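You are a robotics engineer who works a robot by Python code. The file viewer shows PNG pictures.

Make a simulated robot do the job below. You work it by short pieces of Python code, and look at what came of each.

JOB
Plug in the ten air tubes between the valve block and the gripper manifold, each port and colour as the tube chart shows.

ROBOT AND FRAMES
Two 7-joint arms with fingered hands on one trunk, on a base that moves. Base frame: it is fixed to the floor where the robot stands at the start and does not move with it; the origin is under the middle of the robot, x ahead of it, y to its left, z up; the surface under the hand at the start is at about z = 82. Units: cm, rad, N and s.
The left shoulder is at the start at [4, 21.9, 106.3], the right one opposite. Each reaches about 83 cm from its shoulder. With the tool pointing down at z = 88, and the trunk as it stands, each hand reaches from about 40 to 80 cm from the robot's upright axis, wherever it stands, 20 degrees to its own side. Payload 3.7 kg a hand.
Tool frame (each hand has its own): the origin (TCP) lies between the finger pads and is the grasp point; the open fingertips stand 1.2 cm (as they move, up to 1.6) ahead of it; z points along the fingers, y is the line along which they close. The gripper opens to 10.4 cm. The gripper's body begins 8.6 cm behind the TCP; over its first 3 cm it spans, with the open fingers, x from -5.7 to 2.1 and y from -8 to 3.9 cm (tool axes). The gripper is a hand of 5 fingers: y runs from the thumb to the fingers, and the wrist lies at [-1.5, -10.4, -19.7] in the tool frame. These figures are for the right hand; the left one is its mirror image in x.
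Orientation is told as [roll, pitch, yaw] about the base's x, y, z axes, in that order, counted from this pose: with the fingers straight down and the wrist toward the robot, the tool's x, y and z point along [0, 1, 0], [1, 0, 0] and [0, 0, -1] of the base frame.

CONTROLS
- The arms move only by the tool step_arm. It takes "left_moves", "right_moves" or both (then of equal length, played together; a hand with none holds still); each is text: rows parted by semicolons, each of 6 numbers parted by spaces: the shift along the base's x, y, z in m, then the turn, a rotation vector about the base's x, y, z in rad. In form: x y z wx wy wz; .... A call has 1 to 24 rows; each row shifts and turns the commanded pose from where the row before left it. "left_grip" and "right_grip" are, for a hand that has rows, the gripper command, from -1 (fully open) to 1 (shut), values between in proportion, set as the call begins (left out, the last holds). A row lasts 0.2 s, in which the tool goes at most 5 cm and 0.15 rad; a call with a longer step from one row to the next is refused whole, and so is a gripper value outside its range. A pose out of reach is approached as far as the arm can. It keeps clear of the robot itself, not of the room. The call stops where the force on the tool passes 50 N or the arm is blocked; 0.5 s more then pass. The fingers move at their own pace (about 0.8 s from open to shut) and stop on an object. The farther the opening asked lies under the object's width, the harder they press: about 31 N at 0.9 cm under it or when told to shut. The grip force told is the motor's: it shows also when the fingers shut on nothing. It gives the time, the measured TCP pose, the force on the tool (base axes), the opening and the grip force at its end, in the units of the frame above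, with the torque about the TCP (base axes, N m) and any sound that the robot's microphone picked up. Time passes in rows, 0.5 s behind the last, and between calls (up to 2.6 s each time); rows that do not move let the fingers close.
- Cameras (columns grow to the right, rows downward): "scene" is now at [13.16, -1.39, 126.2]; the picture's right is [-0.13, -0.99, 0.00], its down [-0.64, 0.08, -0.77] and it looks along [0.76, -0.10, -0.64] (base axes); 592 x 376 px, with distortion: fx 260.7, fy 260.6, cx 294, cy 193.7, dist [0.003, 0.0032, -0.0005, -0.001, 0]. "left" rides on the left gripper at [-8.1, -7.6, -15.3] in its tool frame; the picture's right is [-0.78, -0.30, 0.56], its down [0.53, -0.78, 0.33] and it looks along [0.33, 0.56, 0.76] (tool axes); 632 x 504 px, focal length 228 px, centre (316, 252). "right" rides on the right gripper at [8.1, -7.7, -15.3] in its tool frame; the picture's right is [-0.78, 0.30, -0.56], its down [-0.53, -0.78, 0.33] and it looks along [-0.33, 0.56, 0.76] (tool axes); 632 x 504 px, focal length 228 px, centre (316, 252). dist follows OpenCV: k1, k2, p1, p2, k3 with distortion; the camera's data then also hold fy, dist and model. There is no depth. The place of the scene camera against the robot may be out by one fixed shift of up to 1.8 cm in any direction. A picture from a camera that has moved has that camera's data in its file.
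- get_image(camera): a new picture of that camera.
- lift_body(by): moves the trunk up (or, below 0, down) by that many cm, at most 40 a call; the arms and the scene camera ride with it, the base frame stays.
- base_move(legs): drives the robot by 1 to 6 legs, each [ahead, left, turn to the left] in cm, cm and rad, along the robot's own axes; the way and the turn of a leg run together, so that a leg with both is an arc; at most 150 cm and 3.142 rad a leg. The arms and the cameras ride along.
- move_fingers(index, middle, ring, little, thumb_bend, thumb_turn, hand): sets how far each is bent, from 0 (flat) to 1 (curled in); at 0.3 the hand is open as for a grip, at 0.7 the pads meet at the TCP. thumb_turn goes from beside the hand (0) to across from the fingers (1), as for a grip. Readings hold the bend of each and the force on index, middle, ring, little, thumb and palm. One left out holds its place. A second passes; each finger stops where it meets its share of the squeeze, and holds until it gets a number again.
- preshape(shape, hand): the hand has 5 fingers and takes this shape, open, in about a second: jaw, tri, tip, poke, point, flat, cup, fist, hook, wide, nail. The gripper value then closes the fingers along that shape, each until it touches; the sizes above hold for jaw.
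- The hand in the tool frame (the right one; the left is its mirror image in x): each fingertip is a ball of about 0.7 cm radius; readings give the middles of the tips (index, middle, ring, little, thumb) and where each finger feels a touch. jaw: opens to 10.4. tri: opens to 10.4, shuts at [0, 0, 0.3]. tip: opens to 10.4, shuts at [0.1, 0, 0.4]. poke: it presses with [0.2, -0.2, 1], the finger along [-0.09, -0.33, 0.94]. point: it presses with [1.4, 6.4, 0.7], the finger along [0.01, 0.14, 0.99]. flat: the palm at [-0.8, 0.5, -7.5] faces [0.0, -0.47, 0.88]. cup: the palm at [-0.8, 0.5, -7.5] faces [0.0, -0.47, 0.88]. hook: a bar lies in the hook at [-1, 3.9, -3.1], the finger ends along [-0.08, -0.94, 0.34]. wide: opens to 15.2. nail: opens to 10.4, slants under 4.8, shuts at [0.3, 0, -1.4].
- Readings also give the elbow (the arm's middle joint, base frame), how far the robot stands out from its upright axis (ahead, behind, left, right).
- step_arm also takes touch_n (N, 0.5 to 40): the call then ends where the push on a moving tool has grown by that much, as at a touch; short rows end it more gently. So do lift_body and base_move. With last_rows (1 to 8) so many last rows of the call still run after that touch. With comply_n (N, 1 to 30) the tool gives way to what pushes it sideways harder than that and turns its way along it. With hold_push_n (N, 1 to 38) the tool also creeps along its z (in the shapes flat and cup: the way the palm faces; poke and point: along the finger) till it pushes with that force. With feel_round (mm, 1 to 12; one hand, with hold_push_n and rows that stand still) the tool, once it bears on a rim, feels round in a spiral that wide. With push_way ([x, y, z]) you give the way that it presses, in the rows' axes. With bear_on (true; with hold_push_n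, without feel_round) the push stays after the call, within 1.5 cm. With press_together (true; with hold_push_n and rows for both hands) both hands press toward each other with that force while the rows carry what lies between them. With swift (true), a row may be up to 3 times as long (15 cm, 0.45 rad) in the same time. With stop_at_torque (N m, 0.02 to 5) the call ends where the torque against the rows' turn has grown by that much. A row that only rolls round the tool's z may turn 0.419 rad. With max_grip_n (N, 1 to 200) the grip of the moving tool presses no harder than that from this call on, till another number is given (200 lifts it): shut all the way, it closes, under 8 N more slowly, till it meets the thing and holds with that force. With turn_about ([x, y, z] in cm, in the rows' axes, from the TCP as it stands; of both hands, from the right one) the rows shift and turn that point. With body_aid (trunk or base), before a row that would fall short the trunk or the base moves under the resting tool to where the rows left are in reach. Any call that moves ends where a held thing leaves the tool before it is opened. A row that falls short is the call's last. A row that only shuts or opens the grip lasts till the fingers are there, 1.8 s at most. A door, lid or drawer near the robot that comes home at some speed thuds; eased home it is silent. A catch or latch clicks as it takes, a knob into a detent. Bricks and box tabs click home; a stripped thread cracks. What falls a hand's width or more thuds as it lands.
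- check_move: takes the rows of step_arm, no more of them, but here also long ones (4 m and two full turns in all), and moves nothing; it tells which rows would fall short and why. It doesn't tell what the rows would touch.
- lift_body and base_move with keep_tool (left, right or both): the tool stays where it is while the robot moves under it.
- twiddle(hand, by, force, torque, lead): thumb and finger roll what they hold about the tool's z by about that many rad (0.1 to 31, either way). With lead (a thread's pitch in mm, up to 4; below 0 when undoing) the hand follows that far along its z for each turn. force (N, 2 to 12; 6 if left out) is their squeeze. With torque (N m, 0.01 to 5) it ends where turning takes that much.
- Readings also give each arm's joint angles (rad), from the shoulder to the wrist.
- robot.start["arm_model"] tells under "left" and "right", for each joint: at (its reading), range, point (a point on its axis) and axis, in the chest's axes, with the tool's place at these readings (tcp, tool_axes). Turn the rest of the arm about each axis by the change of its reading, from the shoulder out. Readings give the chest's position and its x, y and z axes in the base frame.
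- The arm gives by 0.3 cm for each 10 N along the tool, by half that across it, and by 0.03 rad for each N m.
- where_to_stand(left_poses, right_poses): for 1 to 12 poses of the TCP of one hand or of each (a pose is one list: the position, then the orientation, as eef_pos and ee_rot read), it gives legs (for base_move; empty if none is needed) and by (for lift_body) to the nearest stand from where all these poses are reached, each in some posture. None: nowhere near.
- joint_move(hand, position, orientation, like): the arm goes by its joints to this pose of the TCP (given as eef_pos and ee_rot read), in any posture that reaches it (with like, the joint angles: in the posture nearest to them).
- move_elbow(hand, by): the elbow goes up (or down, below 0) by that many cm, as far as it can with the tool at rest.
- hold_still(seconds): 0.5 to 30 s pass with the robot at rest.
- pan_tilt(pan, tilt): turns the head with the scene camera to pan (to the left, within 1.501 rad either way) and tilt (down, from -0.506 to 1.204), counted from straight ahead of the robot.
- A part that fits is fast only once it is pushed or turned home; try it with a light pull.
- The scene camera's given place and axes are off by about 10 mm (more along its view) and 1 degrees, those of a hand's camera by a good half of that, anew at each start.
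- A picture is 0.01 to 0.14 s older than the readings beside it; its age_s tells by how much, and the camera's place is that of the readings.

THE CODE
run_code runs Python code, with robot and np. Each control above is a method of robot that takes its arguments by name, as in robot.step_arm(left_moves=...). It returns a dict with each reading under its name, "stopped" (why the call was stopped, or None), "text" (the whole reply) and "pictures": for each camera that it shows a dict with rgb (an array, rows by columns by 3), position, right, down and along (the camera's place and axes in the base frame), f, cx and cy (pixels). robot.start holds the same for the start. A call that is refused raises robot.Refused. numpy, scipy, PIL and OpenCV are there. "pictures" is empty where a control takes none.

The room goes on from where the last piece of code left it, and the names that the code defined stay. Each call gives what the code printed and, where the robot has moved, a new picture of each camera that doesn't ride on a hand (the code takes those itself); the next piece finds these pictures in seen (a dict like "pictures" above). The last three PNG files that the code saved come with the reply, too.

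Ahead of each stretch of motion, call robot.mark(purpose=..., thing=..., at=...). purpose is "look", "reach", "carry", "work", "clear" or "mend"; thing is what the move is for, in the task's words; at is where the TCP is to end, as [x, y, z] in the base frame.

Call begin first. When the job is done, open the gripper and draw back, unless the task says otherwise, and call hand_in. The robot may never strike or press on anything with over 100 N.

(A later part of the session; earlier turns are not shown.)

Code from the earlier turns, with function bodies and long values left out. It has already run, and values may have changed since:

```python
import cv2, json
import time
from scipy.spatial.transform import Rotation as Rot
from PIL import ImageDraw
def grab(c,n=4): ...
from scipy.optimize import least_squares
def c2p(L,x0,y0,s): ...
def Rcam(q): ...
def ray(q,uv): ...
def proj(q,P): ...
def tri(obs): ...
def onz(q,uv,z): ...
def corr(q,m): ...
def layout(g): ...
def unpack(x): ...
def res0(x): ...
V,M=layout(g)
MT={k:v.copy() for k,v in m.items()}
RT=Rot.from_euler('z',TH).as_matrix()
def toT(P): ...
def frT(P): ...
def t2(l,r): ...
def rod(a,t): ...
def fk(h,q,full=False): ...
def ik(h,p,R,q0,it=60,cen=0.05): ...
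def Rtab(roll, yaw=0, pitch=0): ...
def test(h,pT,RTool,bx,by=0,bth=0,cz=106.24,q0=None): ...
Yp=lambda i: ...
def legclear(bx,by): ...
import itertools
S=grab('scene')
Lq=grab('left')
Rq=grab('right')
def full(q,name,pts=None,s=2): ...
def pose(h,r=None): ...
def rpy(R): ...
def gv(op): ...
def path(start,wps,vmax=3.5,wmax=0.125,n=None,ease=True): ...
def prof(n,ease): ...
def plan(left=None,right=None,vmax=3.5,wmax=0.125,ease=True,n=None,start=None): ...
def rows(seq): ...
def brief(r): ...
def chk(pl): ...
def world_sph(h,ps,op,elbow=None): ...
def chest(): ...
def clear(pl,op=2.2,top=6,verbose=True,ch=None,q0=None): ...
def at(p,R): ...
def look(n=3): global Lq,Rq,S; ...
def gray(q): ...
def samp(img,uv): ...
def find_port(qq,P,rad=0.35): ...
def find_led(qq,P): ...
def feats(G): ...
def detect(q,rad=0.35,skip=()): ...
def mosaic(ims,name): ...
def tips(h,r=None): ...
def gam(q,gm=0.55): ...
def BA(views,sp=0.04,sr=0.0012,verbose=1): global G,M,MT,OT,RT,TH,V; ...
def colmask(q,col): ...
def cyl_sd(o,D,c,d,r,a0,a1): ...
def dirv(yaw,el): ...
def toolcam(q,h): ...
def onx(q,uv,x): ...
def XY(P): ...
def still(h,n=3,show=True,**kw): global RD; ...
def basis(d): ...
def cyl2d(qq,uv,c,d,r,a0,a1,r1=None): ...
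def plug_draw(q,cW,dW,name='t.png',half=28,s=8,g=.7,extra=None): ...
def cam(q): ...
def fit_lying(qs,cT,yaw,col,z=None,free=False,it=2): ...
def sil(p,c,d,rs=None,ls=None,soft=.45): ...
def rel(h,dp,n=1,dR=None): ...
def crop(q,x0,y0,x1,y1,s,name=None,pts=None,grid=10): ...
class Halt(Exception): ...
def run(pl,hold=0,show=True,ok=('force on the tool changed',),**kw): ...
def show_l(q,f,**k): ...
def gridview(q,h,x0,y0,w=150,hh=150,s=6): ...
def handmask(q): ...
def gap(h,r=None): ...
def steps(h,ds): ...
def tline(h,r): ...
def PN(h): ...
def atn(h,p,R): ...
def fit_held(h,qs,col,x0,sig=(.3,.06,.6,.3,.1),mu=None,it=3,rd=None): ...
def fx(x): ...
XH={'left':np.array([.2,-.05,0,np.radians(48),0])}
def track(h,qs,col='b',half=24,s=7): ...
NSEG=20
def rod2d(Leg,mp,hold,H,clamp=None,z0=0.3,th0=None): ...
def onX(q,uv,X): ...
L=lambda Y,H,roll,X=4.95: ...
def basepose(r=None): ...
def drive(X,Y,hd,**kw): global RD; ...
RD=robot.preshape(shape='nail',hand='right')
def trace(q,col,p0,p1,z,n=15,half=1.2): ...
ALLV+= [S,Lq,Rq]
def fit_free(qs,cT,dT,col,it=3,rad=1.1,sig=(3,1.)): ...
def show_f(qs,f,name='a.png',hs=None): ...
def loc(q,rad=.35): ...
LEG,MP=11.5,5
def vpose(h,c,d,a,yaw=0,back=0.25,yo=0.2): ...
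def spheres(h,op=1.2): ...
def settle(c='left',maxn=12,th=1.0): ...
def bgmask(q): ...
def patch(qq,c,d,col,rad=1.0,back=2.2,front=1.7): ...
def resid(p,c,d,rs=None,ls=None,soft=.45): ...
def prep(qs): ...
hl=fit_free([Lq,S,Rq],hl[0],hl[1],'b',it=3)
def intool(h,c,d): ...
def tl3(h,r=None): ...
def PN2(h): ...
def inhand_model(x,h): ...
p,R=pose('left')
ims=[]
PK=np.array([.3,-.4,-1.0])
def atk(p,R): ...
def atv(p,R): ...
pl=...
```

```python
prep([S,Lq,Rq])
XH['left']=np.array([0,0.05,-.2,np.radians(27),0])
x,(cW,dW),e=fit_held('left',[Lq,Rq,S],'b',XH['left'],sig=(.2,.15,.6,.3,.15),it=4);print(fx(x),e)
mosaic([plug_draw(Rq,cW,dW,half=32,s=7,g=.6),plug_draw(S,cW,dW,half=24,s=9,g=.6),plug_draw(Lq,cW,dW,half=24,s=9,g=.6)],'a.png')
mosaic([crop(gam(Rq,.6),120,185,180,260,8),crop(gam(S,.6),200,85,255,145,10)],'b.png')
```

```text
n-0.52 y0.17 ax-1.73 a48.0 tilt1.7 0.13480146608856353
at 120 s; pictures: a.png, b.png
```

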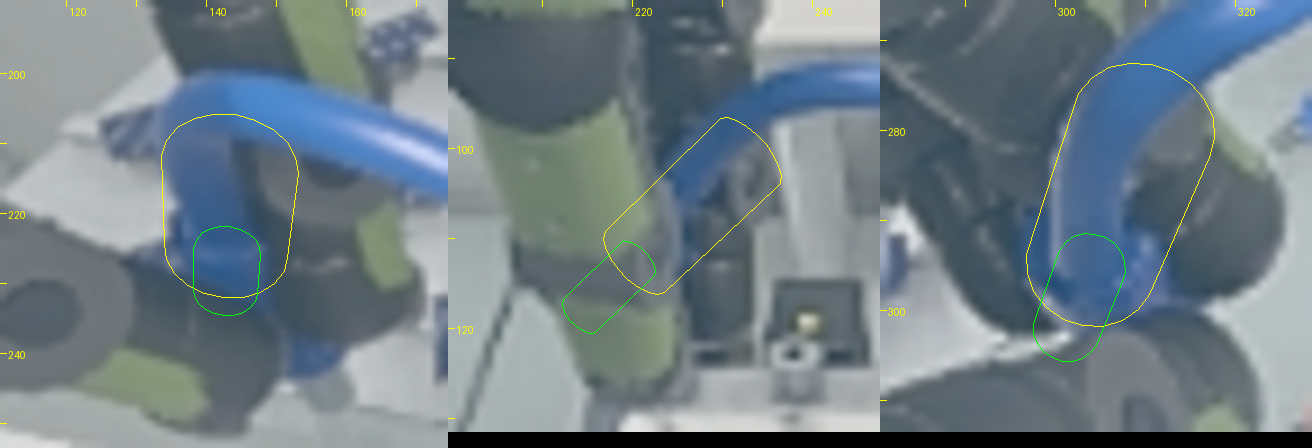

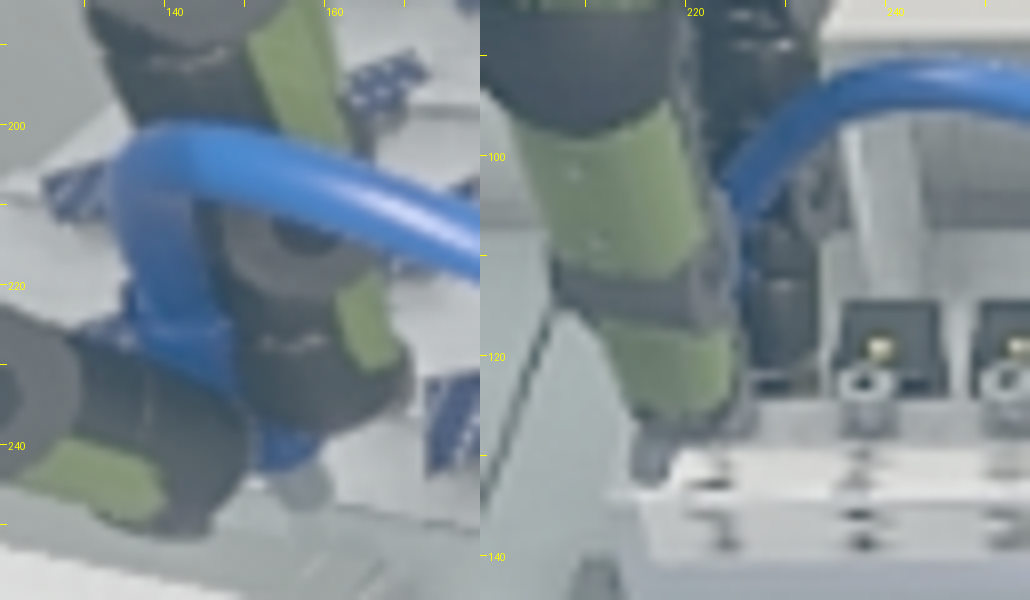

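```python
def camh(q,h): return corr(q,MT[q['cam']]) if q['cam']==h else cam(q)
def tool_pt(h,obs):
    P,e=tri([(camh(q,h),np.array(uv,float)) for q,uv in obs]);p,R=pose(h);return R.T@(toT(P)-p),np.round(e,1)
a_=tool_pt('left',[(Rq,(141.8,225.1)),(Lq,(303.3,294.5))]);b_=tool_pt('left',[(Rq,(157.3,245.5)),(S,(216.7,131))]);print(a_,b_)
d=b_[0]-a_[0];print(np.linalg.norm(d),d/np.linalg.norm(d),[np.round(q['e'],3) for q in (S,Lq,Rq)],[len(q['obs']) for q in (S,Lq,Rq)])
p,R=pose('left');tt=np.array(RD['left_fingertips'])[[0,1,4]];W_=frT(p+tt@R.T)
mosaic([crop(gam(Rq,.6),120,195,180,260,7,pts=proj(cam(Rq),W_)),crop(gam(S,.6),200,95,245,145,9,pts=proj(cam(S),W_))],'a.png')
```

```text
(array([-0.08,  0.11, -0.5 ]), array([0.2, 0.2])) (array([0.97, 0.15, 2.3 ]), array([0., 0.]))
2.9938933769470597 [0.35 0.01 0.94] [array([ 0.02,  0.03, -0.02,  0.  , -0.  ,  0.  ]), array([-0.01, -0.04, -0.05,  0.  , -0.  , -0.  ]), array([-0.14, -0.04,  0.09,  0.  , -0.  ,  0.  ])] [17, 29, 24]
at 120 s; pictures: a.png
```

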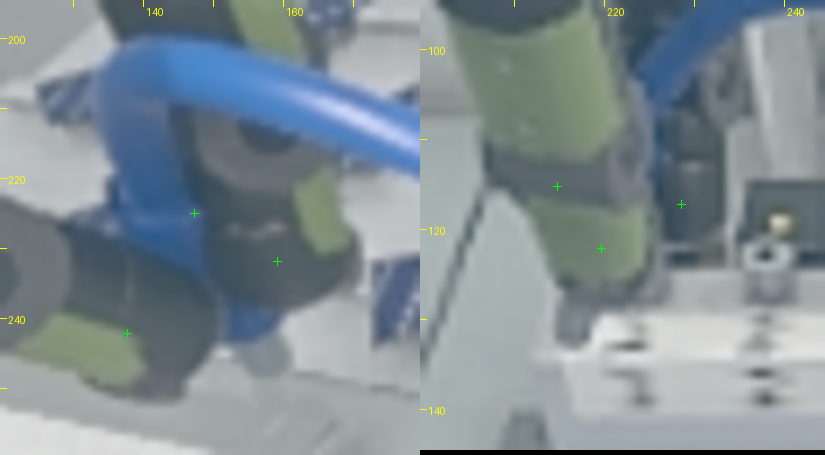

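```python
robot.mark(purpose="reach",thing="right plug of the blue air tube",at=[float(v) for v in frT([-22,-7.5,88.5])])
pr=pose('right')
pl=plan(right=[(pr[0]+[0,-4,1.5],pr[1]),atv([-22,-13.5,100],Rtab(30)),atv([-22,-13,92],Rtab(14))],vmax=3);pl['right']=[pl['right'][0]]*2+pl['right'];clear(pl,op=5)
r=run(pl,right_grip=gv(4.5),max_grip_n=20,ok=('held',))
RD=robot.preshape(shape='tri',hand='right');print(tl3('left'))
print(settle('right'));look();prep([S,Lq,Rq])
mosaic([full(Rq,None,s=1),full(Lq,None,s=1)],'a.png')
```

```text
rows 11 [((6.3, 'cam/cam', 0), 'LR'), ((8.7, 'palm2', 9), ('r', 'stack')), ((9.0, 'itip', 0), ('r', 'table')), ((12.4, 'lpip', 11), ('r', 'stackfoot')), ((16.6, 'ipip', 11), ('r', 'man')), ((17.6, 'ipip', 11), ('r', 'mports'))] LR (6.3, 'cam/cam', 0) {'left': array([0.  , 0.38]), 'right': array([0.  , 0.35])}
t=123.1 stopped=None
  l p[-21.92   9.1  110.71] rpy[ 0.3 -0.5 -0.1] F[ 0.   0.3 -0.1] T[0.03 0.02 0.  ] op0.10 gf8.0 ff[2.3, 5.2, 0.0, 0.0, 7.9, 0.0] elb[-34.  39. 123.]
  r p[-22.18 -12.99  92.27] rpy[14.4 -0.3  0.3] F[-0.9  0.1  0. ] T[-0.03 -0.04  0.  ] op4.44 gf0.1 ff[0.0, 0.0, 0.1, 0.0, 0.0, 0.1] elb[-46. -45. 106.]
  {'left_touch': [[-0.69, 0.48, -0.17], [0.62, 0.61, 0.79], None, None, [0.03, -0.36, 0.27]], "right joints allow a turn about the tool's z of": [5.411, -0.698]}
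t124.0 gf 8.7 ff [2.3, 5.2, 0.1, 0.0, 8.0, 0.0] tips [[-0.88, 0.33, 0.38], [0.93, 0.82, 0.39], [-0.01, -1.04, 0.24]] touch [[-0.66, 0.4, -0.18], [0.67, 0.59, 0.84], [0.01, -0.38, 0.28]]
(0, 7.840000152587891)
at 124 s; pictures: scene, a.png
```

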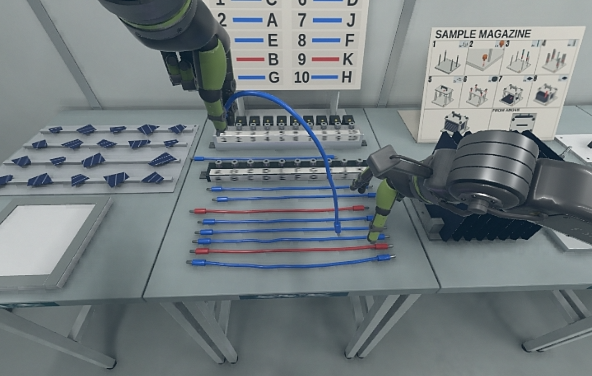

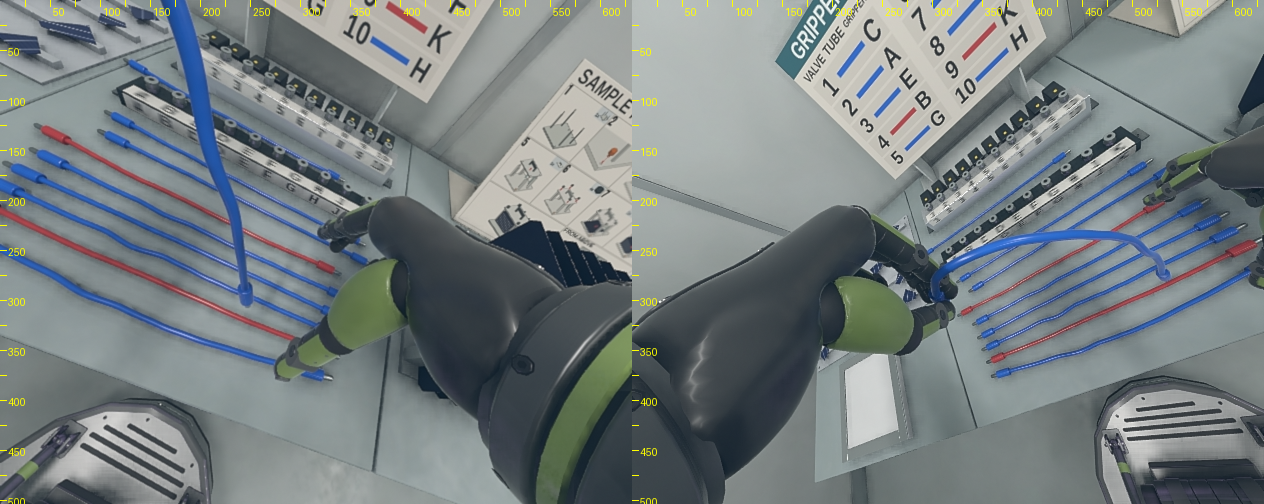

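```python
P,e=tri([(cam(S),np.array([338,229.])),(cam(Rq),np.array([246,295.])),(cam(Lq),np.array([532,273.]))]);print(toT(P),e)
def search_plug(qs,c0,d0,col,rng=(3,3,3),step=.4):
    """coarse 3D search: sleeve coloured, the ring round it and the stem not"""
    d0=np.array(d0,float)/np.linalg.norm(d0)
    C=np.array(np.meshgrid(*[np.arange(-r_,r_+.01,step) for r_ in rng])).reshape(3,-1).T+c0;sc=np.zeros(len(C))
    for q in qs:
        qq=cam(q);m=cv2.GaussianBlur(colmask(q,col),(0,0),.7);bg=q['bg'].astype(np.float32);occ=handmask(q).astype(np.float32)
        v=c0-toT(qq['position']);v/=np.linalg.norm(v);w=np.cross(v,d0);w/=np.linalg.norm(w)
        def val(off):
            uv=proj(qq,frT(C+off));return samp(m,uv),samp(bg,uv),samp(occ,uv)
        for t in (-.8,0,.8):
            for s_ in (-.35,.35): a,b,o=val(d0*t+w*s_);sc+=np.maximum(a*(1-.4*b),.4*o)
        for t in (-2.2,-3): a,b,o=val(d0*t);sc+=np.maximum(a*(1-.4*b),.4*o)
        for off in (d0*2.3,d0*3.0,w*1.1,-w*1.1,w*.75-d0*2.4,-w*.75-d0*2.4): a,b,o=val(off);sc-=a*(1-b)*1.2
    return C[sc.argmax()],sc.max()/len(qs)
t0=time.time();c_,sc=search_plug([S,Lq,Rq],np.array([-22,-7.5,87.8]),[0,-.1,-1],'b');print(c_,sc,time.time()-t0)
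hr=fit_free([Rq,S,Lq],c_,[0,-.1,-1],'b',it=4);print(hr,np.degrees(np.arccos(-hr[1][2])))
show_f([Rq,S,Lq],hr)
```

```text
[-23.76  -8.37  89.  ] [0.5864884463012618, 1.7073357106282048, 1.095367837465564]
[-23.8  -8.5  88.4] 5.004893165435109 0.1538257598876953
(array([-23.86,  -8.15,  89.84]), array([-0.08, -0.2 , -0.98]), 0.050235352107859635) 12.410389675019369
at 124 s; pictures: a.png
```

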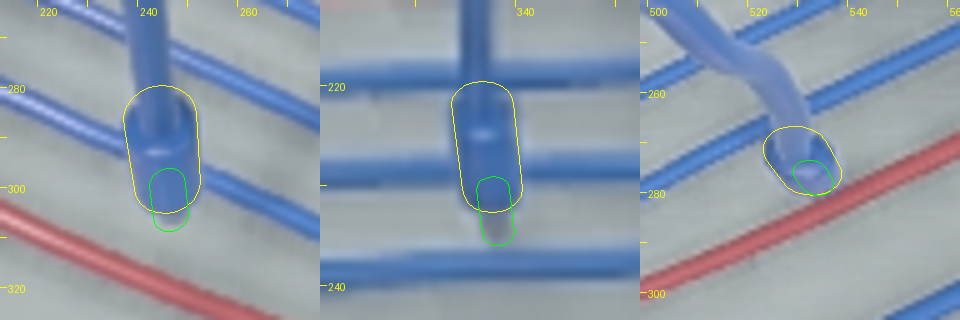

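```python
gp=vpose('right',hl[0]*0+hr[0],hr[1],20,yaw=0,back=.55,yo=.1);print(gp[0],rpy(gp[1]))
pl=plan(right=[(gp[0]+[0,-1.8,.5],gp[1]),gp],vmax=1.3,wmax=.1);clear(pl,op=4)
r=run(pl,right_grip=gv(3.6),ok=('held',),hold=1,show=False)
look();prep([S,Lq,Rq])
h2=fit_free([Rq,S,Lq],hr[0],hr[1],'b',it=2,sig=(.3,.1));print(h2);print(intool('right',*hr[:2]));print(intool('right',*h2[:2]),RD['right_fingertips'])
show_f([Rq,S,Lq],h2)
```

```text
[-23.88  -8.09  90.73] [ 8.52  4.75 -0.96]
rows 6 [((7.1, 'mdip', 6), ('r', 'table')), ((9.2, 'palm2', 0), ('r', 'stack')), ((9.7, 'tip2/cam', 6), 'LR'), ((12.4, 'lpip', 0), ('r', 'stackfoot')), ((17.0, 'mdip', 0), ('r', 'man')), ((18.9, 'mdip', 0), ('r', 'mports'))] LR (9.7, 'tip2/cam', 6) {'left': array([0.  , 0.38]), 'right': array([0.  , 0.33])}
(array([-23.61,  -8.17,  90.1 ]), array([-0.27, -0.08, -0.96]), 0.07540307498746593)
centre [-0.29  0.16  0.78] dir [-0.33  0.    0.94]; axis at z=.35: [-0.13  0.16], -0.45 from centre; a=19.5
centre [-0.26  0.39  0.5 ] dir [-0.23 -0.18  0.96]; axis at z=.35: [-0.23  0.42], -0.16 from centre; a=13.3 [[0.79, 2.31, 0.4], [-0.9, 2.34, 0.27], [-2.55, -0.7, -5.59], [-3.62, -0.8, -6.18], [0.03, -2.29, 0.27]]
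at 126 s; pictures: scene, a.png
```

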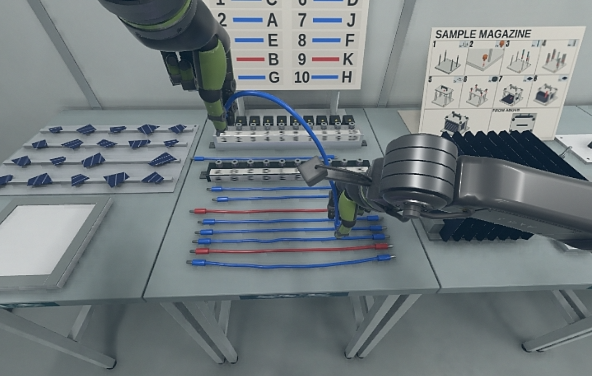

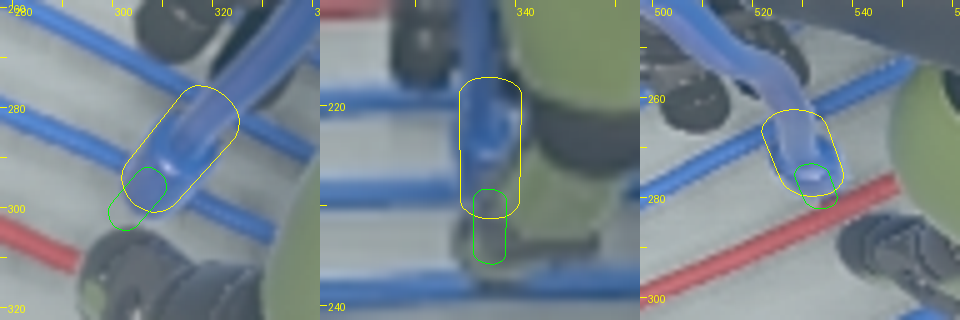

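```python
r=still('right',3,show=False,right_grip=1,max_grip_n=12);print(tl3('right'));print(tl3('left'))
look();prep([S,Lq,Rq])
mosaic([crop(gam(Rq,.6),285,265,345,325,7),crop(gam(S,.6),320,205,360,245,10),crop(gam(Lq,.6),505,250,560,300,8)],'a.png')
```

```text
t128.1 gf 10.9 ff [5.2, 5.4, 0.1, 0.0, 9.1, 0.1] tips [[0.95, 0.42, 0.33], [-0.86, 0.7, 0.41], [-0.03, -1.04, 0.13]] touch [[0.62, 0.34, 0.28], [-0.48, 0.42, 0.84], [-0.09, -0.47, 0.33]]
t128.1 gf 7.8 ff [2.4, 5.1, 0.0, 0.0, 7.9, 0.0] tips [[-0.88, 0.33, 0.38], [0.93, 0.82, 0.39], [-0.01, -1.04, 0.24]] touch [[-0.67, 0.41, -0.26], [0.63, 0.64, 0.8], [0.05, -0.36, 0.33]]
at 128 s; pictures: scene, a.png
```

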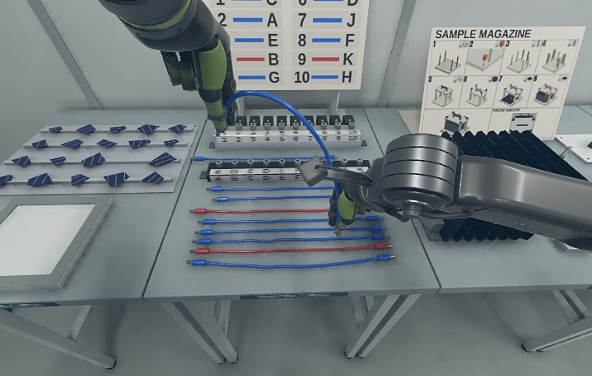

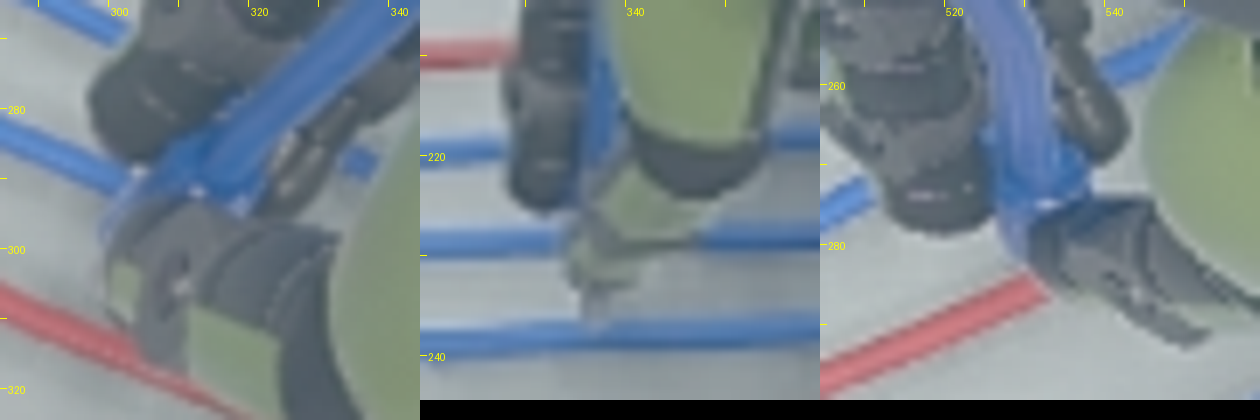

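```python
PLUG={'left':dict(tip=np.array([.97,.15,2.3]),d=np.array([.35,.01,.937])),'right':dict(tip=np.array([-.45,.1,2.85]),d=np.array([-.17,0,.985]))}
def portT(n):
    return toT(V[n-1]) if isinstance(n,int) else toT(M['ABCDEFGHJK'.index(n)])
def ppose(h,tipT,yaw,tilt=(0,0)):
    """tool pose that puts the stem's tip ball at tipT with the plug upright"""
    d=PLUG[h]['d']/np.linalg.norm(PLUG[h]['d']);R0_=Rtab(0,yaw);v=R0_@d;dn=np.array([tilt[0],tilt[1],-1.]);dn/=np.linalg.norm(dn)
    ax=np.cross(v,dn);R=Rot.from_rotvec(ax/np.linalg.norm(ax)*np.arccos(v@dn)).as_matrix()@R0_
    return np.asarray(tipT,float)-R@PLUG[h]['tip'],R
def stand_search(poses,bxs=(-57,-55),bys=(-8,-4,0,4,8,12),ths=(-25,-15,-8,0,10),cz=110.3,top=4):
    out=[]
    for bx,by,bth in itertools.product(bxs,bys,ths):
        if legclear(bx,by)<29.5: continue
        sc=9;info=[]
        for h,ps in poses:
            q,e,mg,pts=test(h,ps[0],ps[1],bx+.6,by,bth,cz,q0=RD[h+'_joint angles']);sc=min(sc,min(mg,q[3]-.4)-e);info.append((round(float(mg),2),round(float(q[3]),2),round(float(e),1)))
        out.append((round(float(sc),2),bx,by,bth,info))
    out.sort(reverse=True);[print('  ',o) for o in out[:top]];return out
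for yl in (0,-15,-30):
    print(yl);stand_search([('left',ppose('left',portT(10)+[0,0,1.5],yl)),('right',ppose('right',portT('H')+[0,0,-1],-55)),('right',ppose('right',[-9,-16,91],-30))],bys=(-4,0,4,8),ths=(-25,-15,-8),top=3)
```

```text
0
   (0.42, -55, -4, -8, [(0.46, 0.87, 0.0), (0.42, 1.41, 0.0), (0.46, 2.05, 0.0)])
   (0.38, -55, 0, -15, [(0.54, 0.93, 0.0), (0.38, 1.37, 0.0), (0.52, 1.99, 0.0)])
   (0.37, -55, 8, -25, [(0.56, 0.86, 0.0), (0.37, 1.29, 0.0), (0.65, 1.86, 0.0)])
-15
   (0.38, -55, 0, -15, [(0.56, 0.85, 0.0), (0.38, 1.37, 0.0), (0.52, 1.99, 0.0)])
   (0.37, -55, 8, -25, [(0.6, 0.81, 0.0), (0.37, 1.29, 0.0), (0.65, 1.86, 0.0)])
   (0.36, -55, -4, -8, [(0.46, 0.76, 0.0), (0.42, 1.41, 0.0), (0.46, 2.05, 0.0)])
-30
   (0.27, -55, 4, -25, [(0.72, 0.86, 0.0), (0.27, 1.24, 0.0), (0.66, 1.86, 0.0)])
   (0.27, -55, -4, -15, [(0.65, 0.83, 0.0), (0.27, 1.27, 0.0), (0.56, 1.95, 0.0)])
   (0.24, -55, 8, -25, [(0.56, 0.64, 0.0), (0.37, 1.29, 0.0), (0.65, 1.86, 0.0)])
at 128 s; pictures: none, as the robot has not moved
```

```python
robot.mark(purpose="carry",thing="blue air tube to valve port 10",at=[float(v) for v in frT(ppose('left',portT(10)+[0,0,-1],-15)[0])])
drive(-55,-3,-10)
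tl=ppose('left',portT(10)+[0,0,2.0],-15)
pl=plan(left=[ppose('left',[3,-8,101],-8),ppose('left',portT(10)+[-1,1,5],-15),tl],right=[ppose('right',[-9,-15,90],-30)],vmax=3.2);clear(pl,op=1);print(chk(pl))
r=run(pl,ok=(),hold=1);print(tl3('left'));print(tl3('right'))
look();prep([S,Lq,Rq]);print([len(q['obs']) for q in (S,Lq,Rq)])
mosaic([full(Lq,None,s=1),full(Rq,None,s=1)],'a.png')
```

```text
base [-54.5  -2.9 -10. ] None t 130.2
rows 14 [((3.0, 'mdip', 14), ('l', 'vports')), ((3.2, 'rmcp', 14), ('l', 'chart')), ((3.6, 'mdip', 14), ('l', 'sol')), ((4.5, 'mdip', 14), ('l', 'valve')), ((4.8, 'elbow', 0), ('r', 'stack')), ((4.9, 'fa2/cam', 14), 'LR')] LR (4.9, 'fa2/cam', 14) {'left': array([0.  , 0.38]), 'right': array([0.  , 0.38])}
(14, 'every row is in reach')
t=133.5 stopped=None
  l p[ 12.75 -18.11  93.02] rpy[-20.7   0.6 -15.1] F[-0.3 -0.3 -0.5] T[ 0.    0.01 -0.03] op0.01 gf11.9 ff[2.7, 7.2, 0.1, 0.1, 11.3, 0.0] elb[-16.  13. 109.]
  r p[ -9.38 -14.96  92.91] rpy[  9.4   0.1 -30. ] F[-0.1 -0.9 -0.1] T[-0.02  0.03  0.01] op0.20 gf8.6 ff[3.3, 6.8, 0.0, 0.1, 7.0, 0.0] elb[-28. -42. 108.]
  {'left_touch': [[-0.62, 0.2, -0.23], [0.49, 0.6, 0.94], None, None, [0.01, -0.48, 0.26]], 'right_touch': [[0.71, 0.19, 0.29], [-0.47, 0.35, 0.63], None, None, [0.1, -0.38, 0.33]], "left joints allow a turn about the tool's z of": [0.698, -0.698], "right joints allow a turn about the tool's z of": [4.712, -1.396]}
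t133.5 gf 11.9 ff [2.7, 7.2, 0.1, 0.1, 11.3, 0.0] tips [[-0.83, 0.09, 0.42], [0.93, 0.82, 0.39], [-0.01, -1.04, 0.24]] touch [[-0.62, 0.2, -0.23], [0.49, 0.6, 0.94], [0.01, -0.48, 0.26]]
t133.5 gf 8.6 ff [3.3, 6.8, 0.0, 0.1, 7.0, 0.0] tips [[0.77, 0.26, 0.35], [-0.81, 0.67, 0.41], [0.15, -0.86, 0.21]] touch [[0.71, 0.19, 0.29], [-0.47, 0.35, 0.63], [0.1, -0.38, 0.33]]
[23, 5, 21]
at 134 s; pictures: scene, a.png
```

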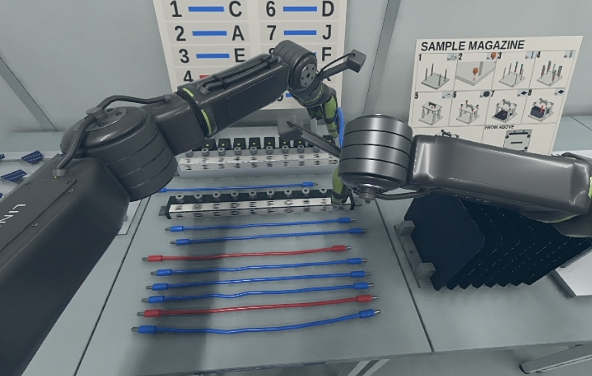

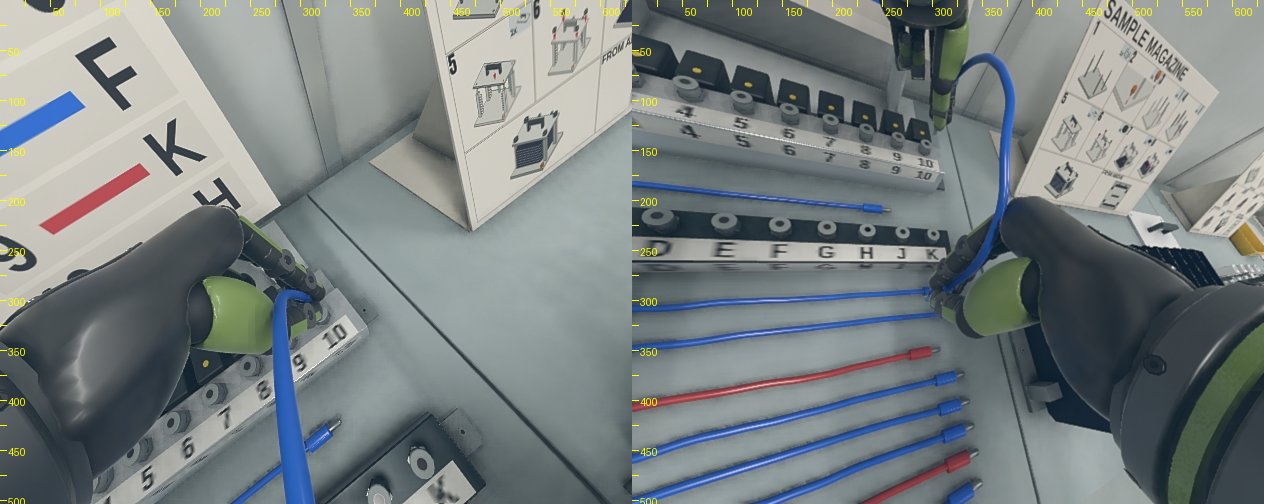

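```python
def stem_view(h,port,qs,half=22,s=10,g=.65,mark=True):
    p,R=pose(h);tp=frT(p+R@PLUG[h]['tip']);dW=RT@R@PLUG[h]['d'];pW=frT(portT(port));ims=[]
    for q in qs:
        qq=camh(q,h);u=proj(qq,tp)[0];pu=proj(cam(q),pW)[0];hf=int(half*(.7 if q['cam']=='scene' else 1));sc=s*half/hf
        x0,y0=int(u[0]-hf),int(u[1]-hf);im=crop(gam(q,g),x0,y0,x0+2*hf,y0+2*hf,sc,grid=5);dr=ImageDraw.Draw(im);T_=lambda P:[tuple(v) for v in (np.atleast_2d(P)-[x0,y0]+.5)*sc]
        if mark:
            X,Y=T_(u)[0];rr=.3*qq['f']/((tp-qq['position'])@qq['along'])*sc
            for a0 in (0,90,180,270): dr.arc([X-rr,Y-rr,X+rr,Y+rr],a0-15,a0+15,fill=(0,255,0))
            for t in (1.0,3.4): X,Y=T_(proj(qq,tp-dW*t))[0];dr.ellipse([X-2,Y-2,X+2,Y+2],fill=(255,255,0))
            X,Y=T_(pu)[0];dr.line([X-4,Y,X+4,Y],fill=(255,0,0));dr.line([X,Y-4,X,Y+4],fill=(255,0,0))
        dr.text((20,im.height-14),'%s x0=%d y0=%d s=%.2f pred %.1f %.1f'%(q['cam'],x0,y0,sc,*u),fill=(255,255,255));ims.append(im)
    mosaic(ims,'a.png')
stem_view('left',10,[Rq,S,Lq],half=25,s=9)
```

```text
at 134 s; pictures: a.png
```

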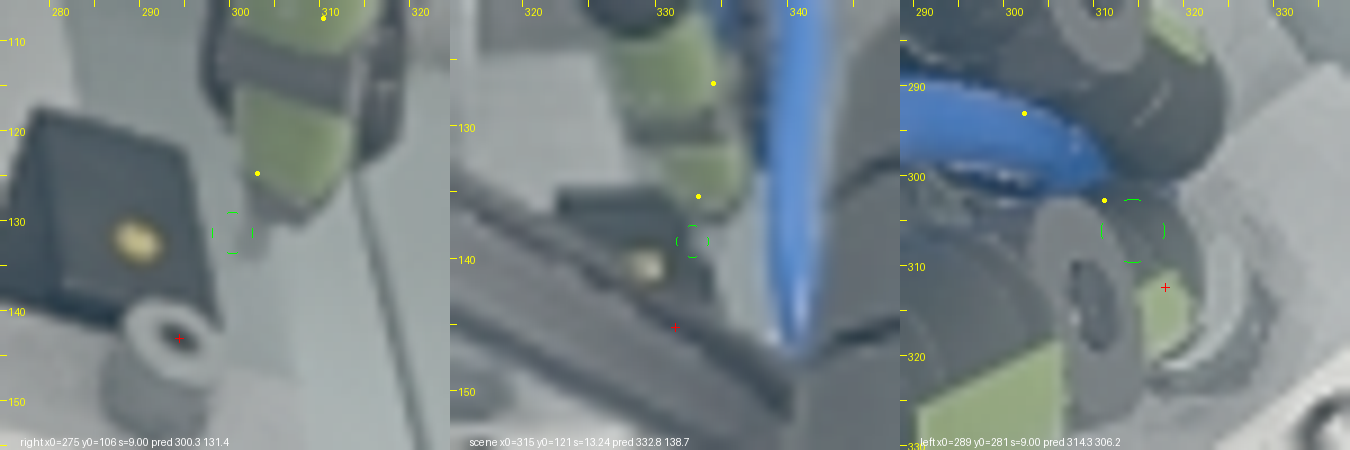

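```python
def upd_tip(h,obs,sy=.15,piv=None,sp=.4):
    p,R=pose(h);t0_=PLUG[h]['tip'].copy()
    def f(t): return np.concatenate([(proj(camh(q,h),frT(p+R@t))[0]-uv)/sg for q,uv,sg in obs]+[(t-t0_)/np.array([sp,sy,.25])])
    s=least_squares(f,t0_);t=s.x
    piv=PLUG[h]['piv'] if piv is None else piv;d=t-piv;d/=np.linalg.norm(d)
    PLUG[h].update(tip=t,d=d);print(h,'tip',t,'d',d,'a %.1f'%np.degrees(np.arctan2(abs(d[0]),d[2])),'res',s.fun.round(1),'| world',p+R@t)
PLUG['left']['piv']=np.array([.2,.1,.35]);PLUG['right']['piv']=np.array([-.05,.05,.35])
upd_tip('left',[(Rq,np.array([302.4,132.3]),.5),(S,np.array([333.6,139.0]),.8)])
ALLV+=[S,Lq,Rq];BA(ALLV)
prep([S,Lq,Rq]);PLUG['left']['tip']=np.array([.97,.15,2.3]);upd_tip('left',[(Rq,np.array([302.4,132.3]),.5),(S,np.array([333.6,139.0]),.8)])
```

```text
left tip [0.71 0.13 2.38] d [0.24 0.01 0.97] a 14.0 res [-0.2 -0.1  0.4 -0.2 -0.7 -0.2  0.3] | world [ 12.8  -18.31  90.54]
scene [0.03 0.01 1.85] [-0.83  0.36 -0.53]; left [ 0.63 -0.33  1.01] [-0.7  -0.07  0.29]; right [0.22 0.65 0.11] [ 0.39  0.01 -0.04]
G [68.9, 6.931, 0.138, 3.999, 85.776, 13.012, -0.004, 88.358, 3.004, -0.736] sd [0.05 0.04 0.04] e rms [0.03 0.03 0.03 0.04 0.03 0.03]
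left tip [0.69 0.11 2.45] d [0.23 0.   0.97] a 13.0 res [-0.2 -0.1  0.4 -0.2 -0.7 -0.3  0.6] | world [ 12.76 -18.29  90.48]
at 134 s; pictures: none, as the robot has not moved
```

```python
def tipnow(h): p,R=pose(h);return p+R@PLUG[h]['tip']
r=run(plan(left=[ppose('left',portT(10)+[0,0,.9],-15)],vmax=.7,wmax=.06),ok=(),hold=1,show=False);print(tl3('left'));print('tip-port',tipnow('left')-portT(10))
look();prep([S,Lq,Rq]);stem_view('left',10,[Rq,S,Lq],half=18,s=12)
```

```text
t134.9 gf 11.8 ff [2.8, 7.2, 0.0, 0.0, 11.3, 0.0] tips [[-0.83, 0.09, 0.42], [0.93, 0.82, 0.39], [-0.01, -1.04, 0.24]] touch [[-0.6, 0.17, -0.21], [0.53, 0.53, 0.86], [-0.05, -0.47, 0.33]]
tip-port [ 0.24 -0.11  0.9 ]
at 135 s; pictures: scene, a.png
```

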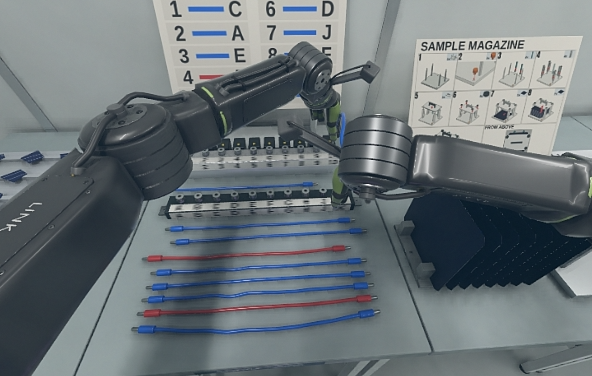

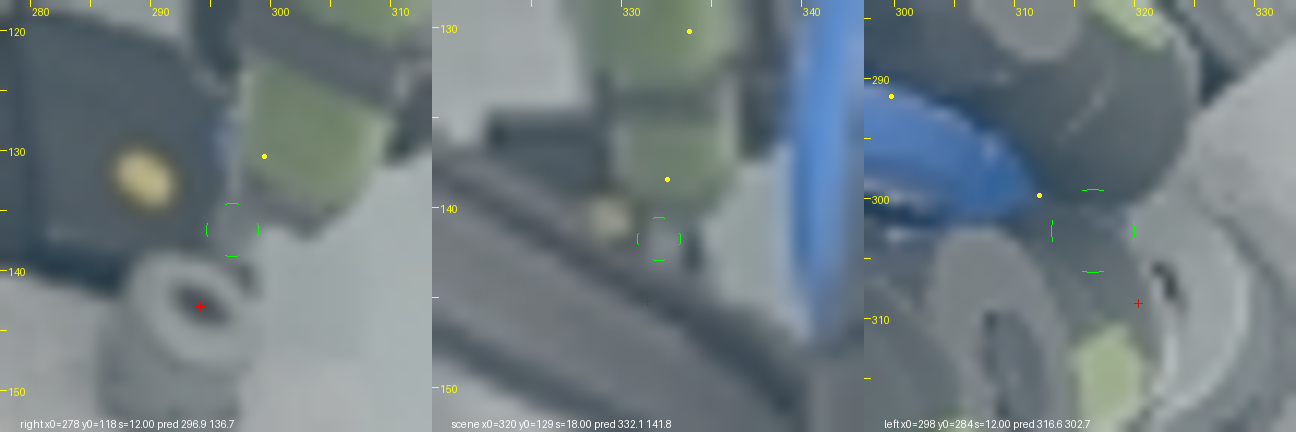

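```python
robot.mark(purpose="work",thing="press the blue tube's plug into valve port 10",at=[float(v) for v in frT(ppose('left',portT(10)+[0,0,-1],-15)[0])])
e=tipnow('left')-portT(10)
r=run(steps('left',[[-e[0],-e[1],-.2]]+[[0,0,-.2]]*10),touch_n=3);print(tl3('left'));print('tip-port',tipnow('left')-portT(10))
look();prep([S,Lq,Rq]);stem_view('left',10,[Rq,S,Lq],half=18,s=12)
```

```text
t=136.8 stopped=stopped in row 7 (left hand): the force on the tool changed by as much as was asked; the commanded pose now lies on the row's line, as far along as the tool got
  l p[ 12.87 -18.03  90.8 ] rpy[-12.7   0.3 -15. ] F[-0.5  1.7 -0.9] T[ 0.04 -0.02  0.01] op0.01 gf12.5 ff[1.7, 8.9, 0.0, 0.1, 11.5, 0.0] elb[-16.  12. 109.]
  r p[ -9.37 -14.9   92.89] rpy[  9.4   0.1 -30.1] F[ 0.1 -0.4 -0.5] T[0.   0.02 0.01] op0.20 gf9.2 ff[3.4, 7.4, 0.0, 0.1, 6.5, 0.0] elb[-28. -42. 108.]
  {'left_touch': [[-0.63, 0.3, -0.73], [0.49, 0.64, 0.81], None, None, [0.1, -0.36, 0.3]], 'right_touch': [[0.77, 0.18, 0.35], [-0.39, 0.38, 0.62], None, None, [0.11, -0.4, 0.27]], "left joints allow a turn about the tool's z of": [0.698, -0.524], 'stopped in row 7 (left hand)': "the force on the tool changed by as much as was asked; the commanded pose now lies on the row's line, as far along as the tool got"}
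t136.8 gf 12.5 ff [1.7, 8.9, 0.0, 0.1, 11.5, 0.0] tips [[-0.85, -0.13, 0.22], [0.93, 0.82, 0.39], [-0.01, -1.04, 0.24]] touch [[-0.63, 0.3, -0.73], [0.49, 0.64, 0.81], [0.1, -0.36, 0.3]]
tip-port [-0.01  0.06 -0.1 ]
at 137 s; pictures: scene, a.png
```

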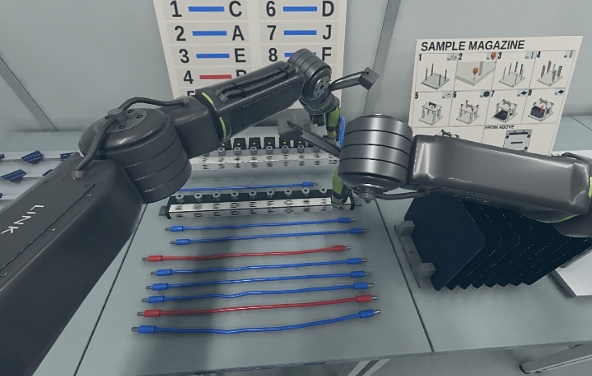

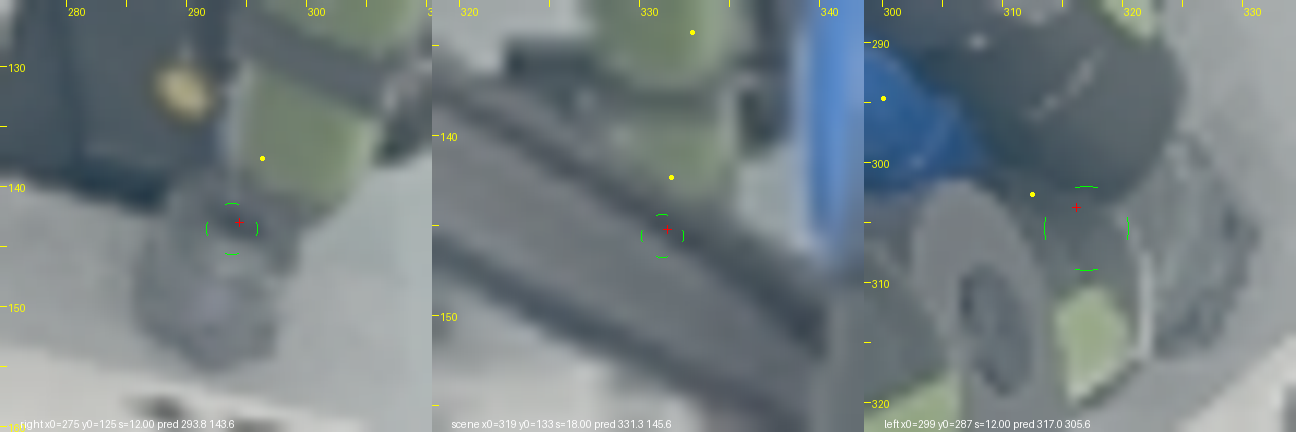

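```python
def enh(q,x0,y0,x1,y1,s,pts=None,grid=5):
    a=q['rgb'][y0:y1,x0:x1].astype(np.float32);lo,hi=np.percentile(a,1),np.percentile(a,99.5)
    q2=dict(q);q2['rgb']=np.uint8(255*np.clip((q['rgb'].astype(np.float32)-lo)/(hi-lo),0,1)**.8);return crop(q2,x0,y0,x1,y1,s,pts=pts,grid=grid)
Rz=grab('right',8);Lz=grab('left',8)
mosaic([enh(Rz,280,115,315,160,14),enh(Lz,280,275,340,325,12)],'a.png')
```

```text
at 137 s; pictures: a.png
```

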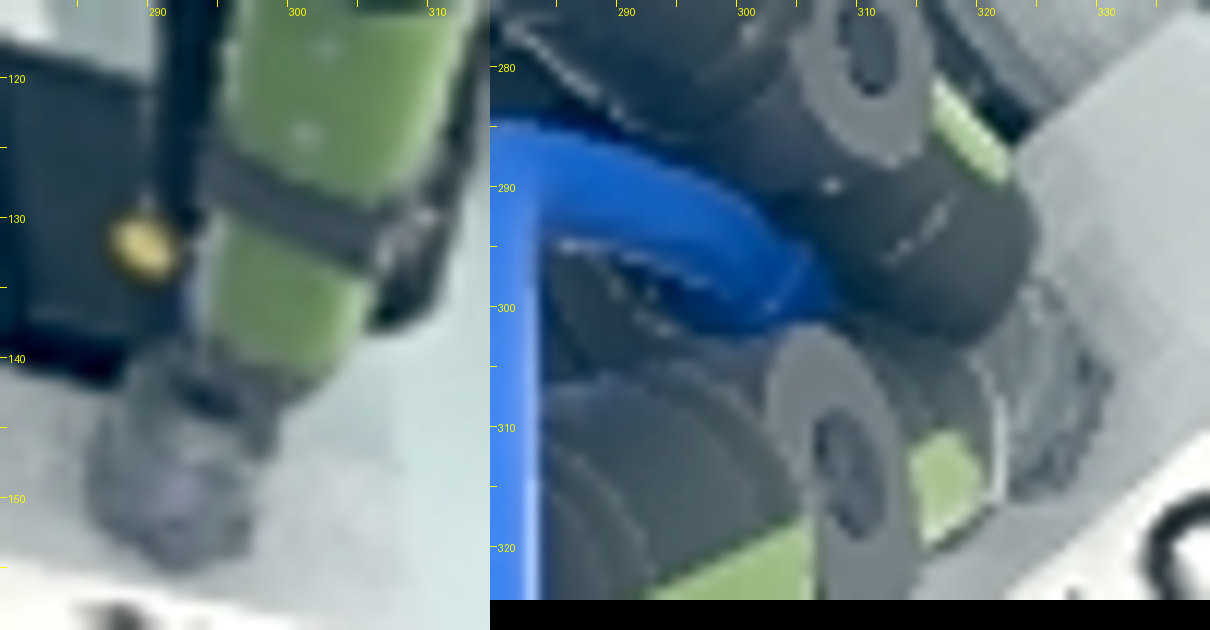

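```python
robot.mark(purpose="mend",thing="blue air tube's plug at valve port 10",at=[float(v) for v in frT(pose('left')[0]+[0,0,1.3])])
r=run(steps('left',[[0,0,.6],[0,0,.7]]),ok=(),show=False,max_grip_n=9);print(tl3('left'));print(r['left_bend'],r['right_bend'])
look();prep([S,Lq,Rq]);stem_view('left',10,[Rq,S,Lq],half=20,s=11)
p,R=pose('left')
```

```text
t138.5 gf 6.1 ff [1.9, 5.4, 0.1, 0.0, 6.6, 0.0] tips [[-0.81, -0.23, 0.26], [0.91, 0.88, 0.49], [-0.01, -1.04, 0.24]] touch [[-0.5, 0.15, -0.21], [0.5, 0.66, 0.73], [-0.02, -0.32, 0.33]]
[0.71, 0.68, 1.0, 1.0, 0.69, 1.0] [0.71, 0.7, 1.0, 1.0, 0.67, 1.0]
at 142 s; pictures: scene, a.png
```

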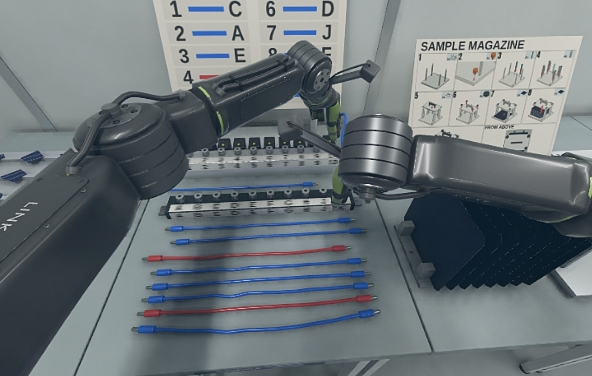

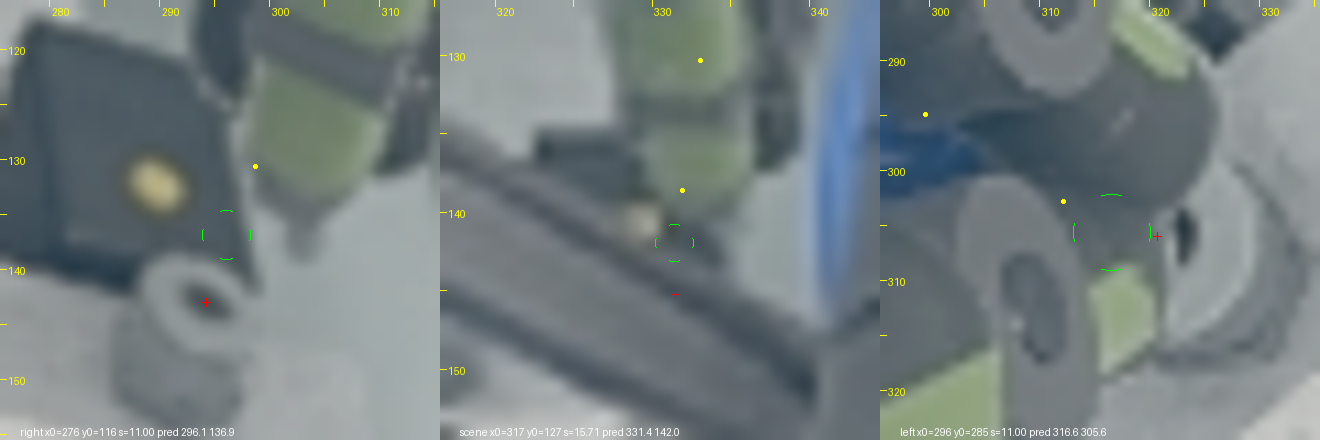

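```python
r=robot.move_fingers(hand='left',index=0.665);RD=r;print(tl3('left'),r['left_bend'],r['left_shape'],r['stopped']);print(tl3('right'))
look(2);prep([S,Lq,Rq]);stem_view('left',10,[Rq,S,Lq],half=22,s=10)
```

```text
t145.7 gf 13.6 ff [11.6, 12.0, 0.0, 0.1, 4.2, 0.1] tips [[-0.83, 0.09, 0.26], [0.88, 1.04, 0.52], [0.09, -0.72, 0.13]] touch [[-0.53, 0.35, 0.37], [0.54, 0.78, 0.74], [-0.02, -0.13, 0.23]] [0.71, 0.66, 1.0, 1.0, 0.7, 1.0] fingers None
t145.7 gf 7.8 ff [3.5, 7.4, 0.1, 0.0, 6.6, 0.0] tips [[0.82, 0.24, 0.25], [-0.81, 0.67, 0.41], [0.15, -0.86, 0.21]] touch [[0.69, 0.22, 0.46], [-0.4, 0.41, 0.58], [0.08, -0.42, 0.29]]
at 146 s; pictures: scene, a.png
```

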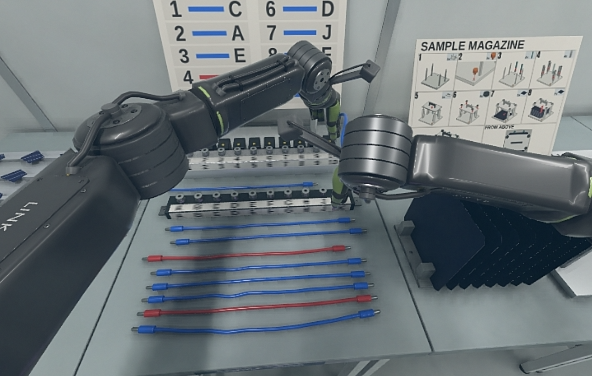

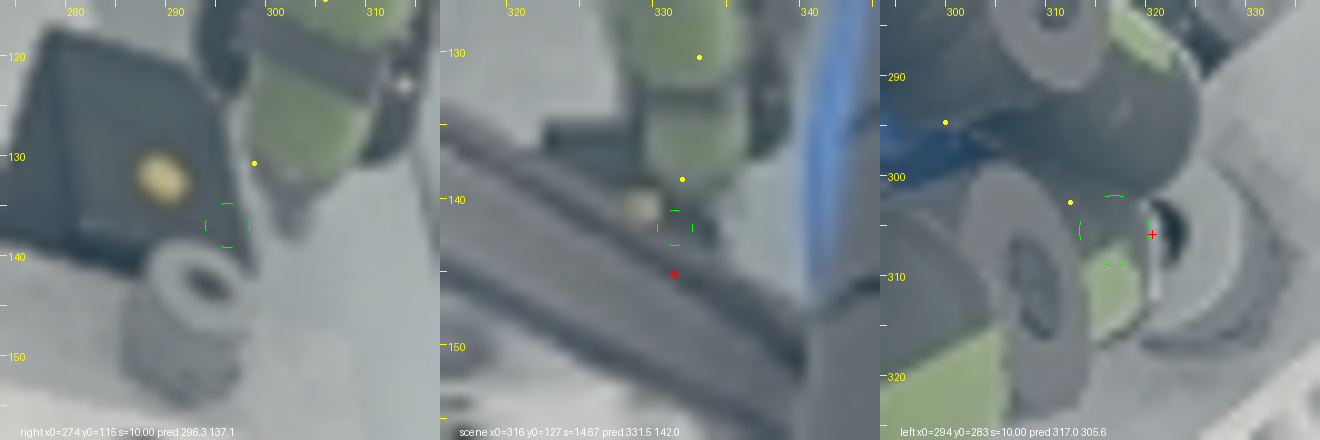

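```python
OBS={'left':[],'right':[]}
def add_obs(h,q,uv,sg=.5):
    p,R=pose(h,q['RD']);qq=camh(q,h);o=dict(qq);Rw=RT@R
    o['position']=Rw.T@(qq['position']-frT(p));o['right'],o['down'],o['along']=(Rw.T@Rcam(qq)).T;OBS[h].append((o,np.array(uv,float),sg))
def solve_tip(h,prior=None,sig=(.5,.25,.3)):
    t0_=np.array(PLUG[h]['tip'] if prior is None else prior,float)
    def f(t): return np.concatenate([(proj(o,t)[0]-uv)/sg for o,uv,sg in OBS[h]]+[(t-t0_)/np.array(sig)])
    s=least_squares(f,t0_);t=s.x;d=t-PLUG[h]['piv'];d/=np.linalg.norm(d);PLUG[h].update(tip=t,d=d)
    print(h,'tip',t,'sd',np.sqrt(np.diag(np.linalg.inv(s.jac.T@s.jac))),'d',d,'res',s.fun.round(1),'| world',tipnow(h))
PLUG['left']['piv']=np.array([.03,.48,.4])
add_obs('left',Rq,(302.3,136.4));solve_tip('left',[-.2,.55,2.4])
pl=plan(left=[ppose('left',portT(10)+[0,0,1.3],-60)],vmax=1,wmax=.11);clear(pl,op=1);print(chk(pl),rpy(pl['left'][-1][1]))
```

```text
left tip [-0.1   0.53  2.44] sd [0.07 0.22 0.16] d [-0.06  0.03  1.  ] res [ 0.  -0.   0.2 -0.1  0.1] | world [ 13.02 -18.68  89.68]
rows 10 [((-0.2, 'fa3/cam', 10), 'LR'), ((2.5, 'itip', 10), ('l', 'vports')), ((2.6, 'lmcp', 7), ('l', 'chart')), ((3.2, 'itip', 0), ('l', 'sol')), ((3.9, 'ttip', 2), ('l', 'valve')), ((9.0, 'itip', 0), ('l', 'table'))] LR (-0.2, 'fa3/cam', 10) {'left': array([0.17, 0.11]), 'right': array([0.  , 0.43])}
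(10, 'every row is in reach') [  3.67   1.48 -59.95]
at 146 s; pictures: scene
```

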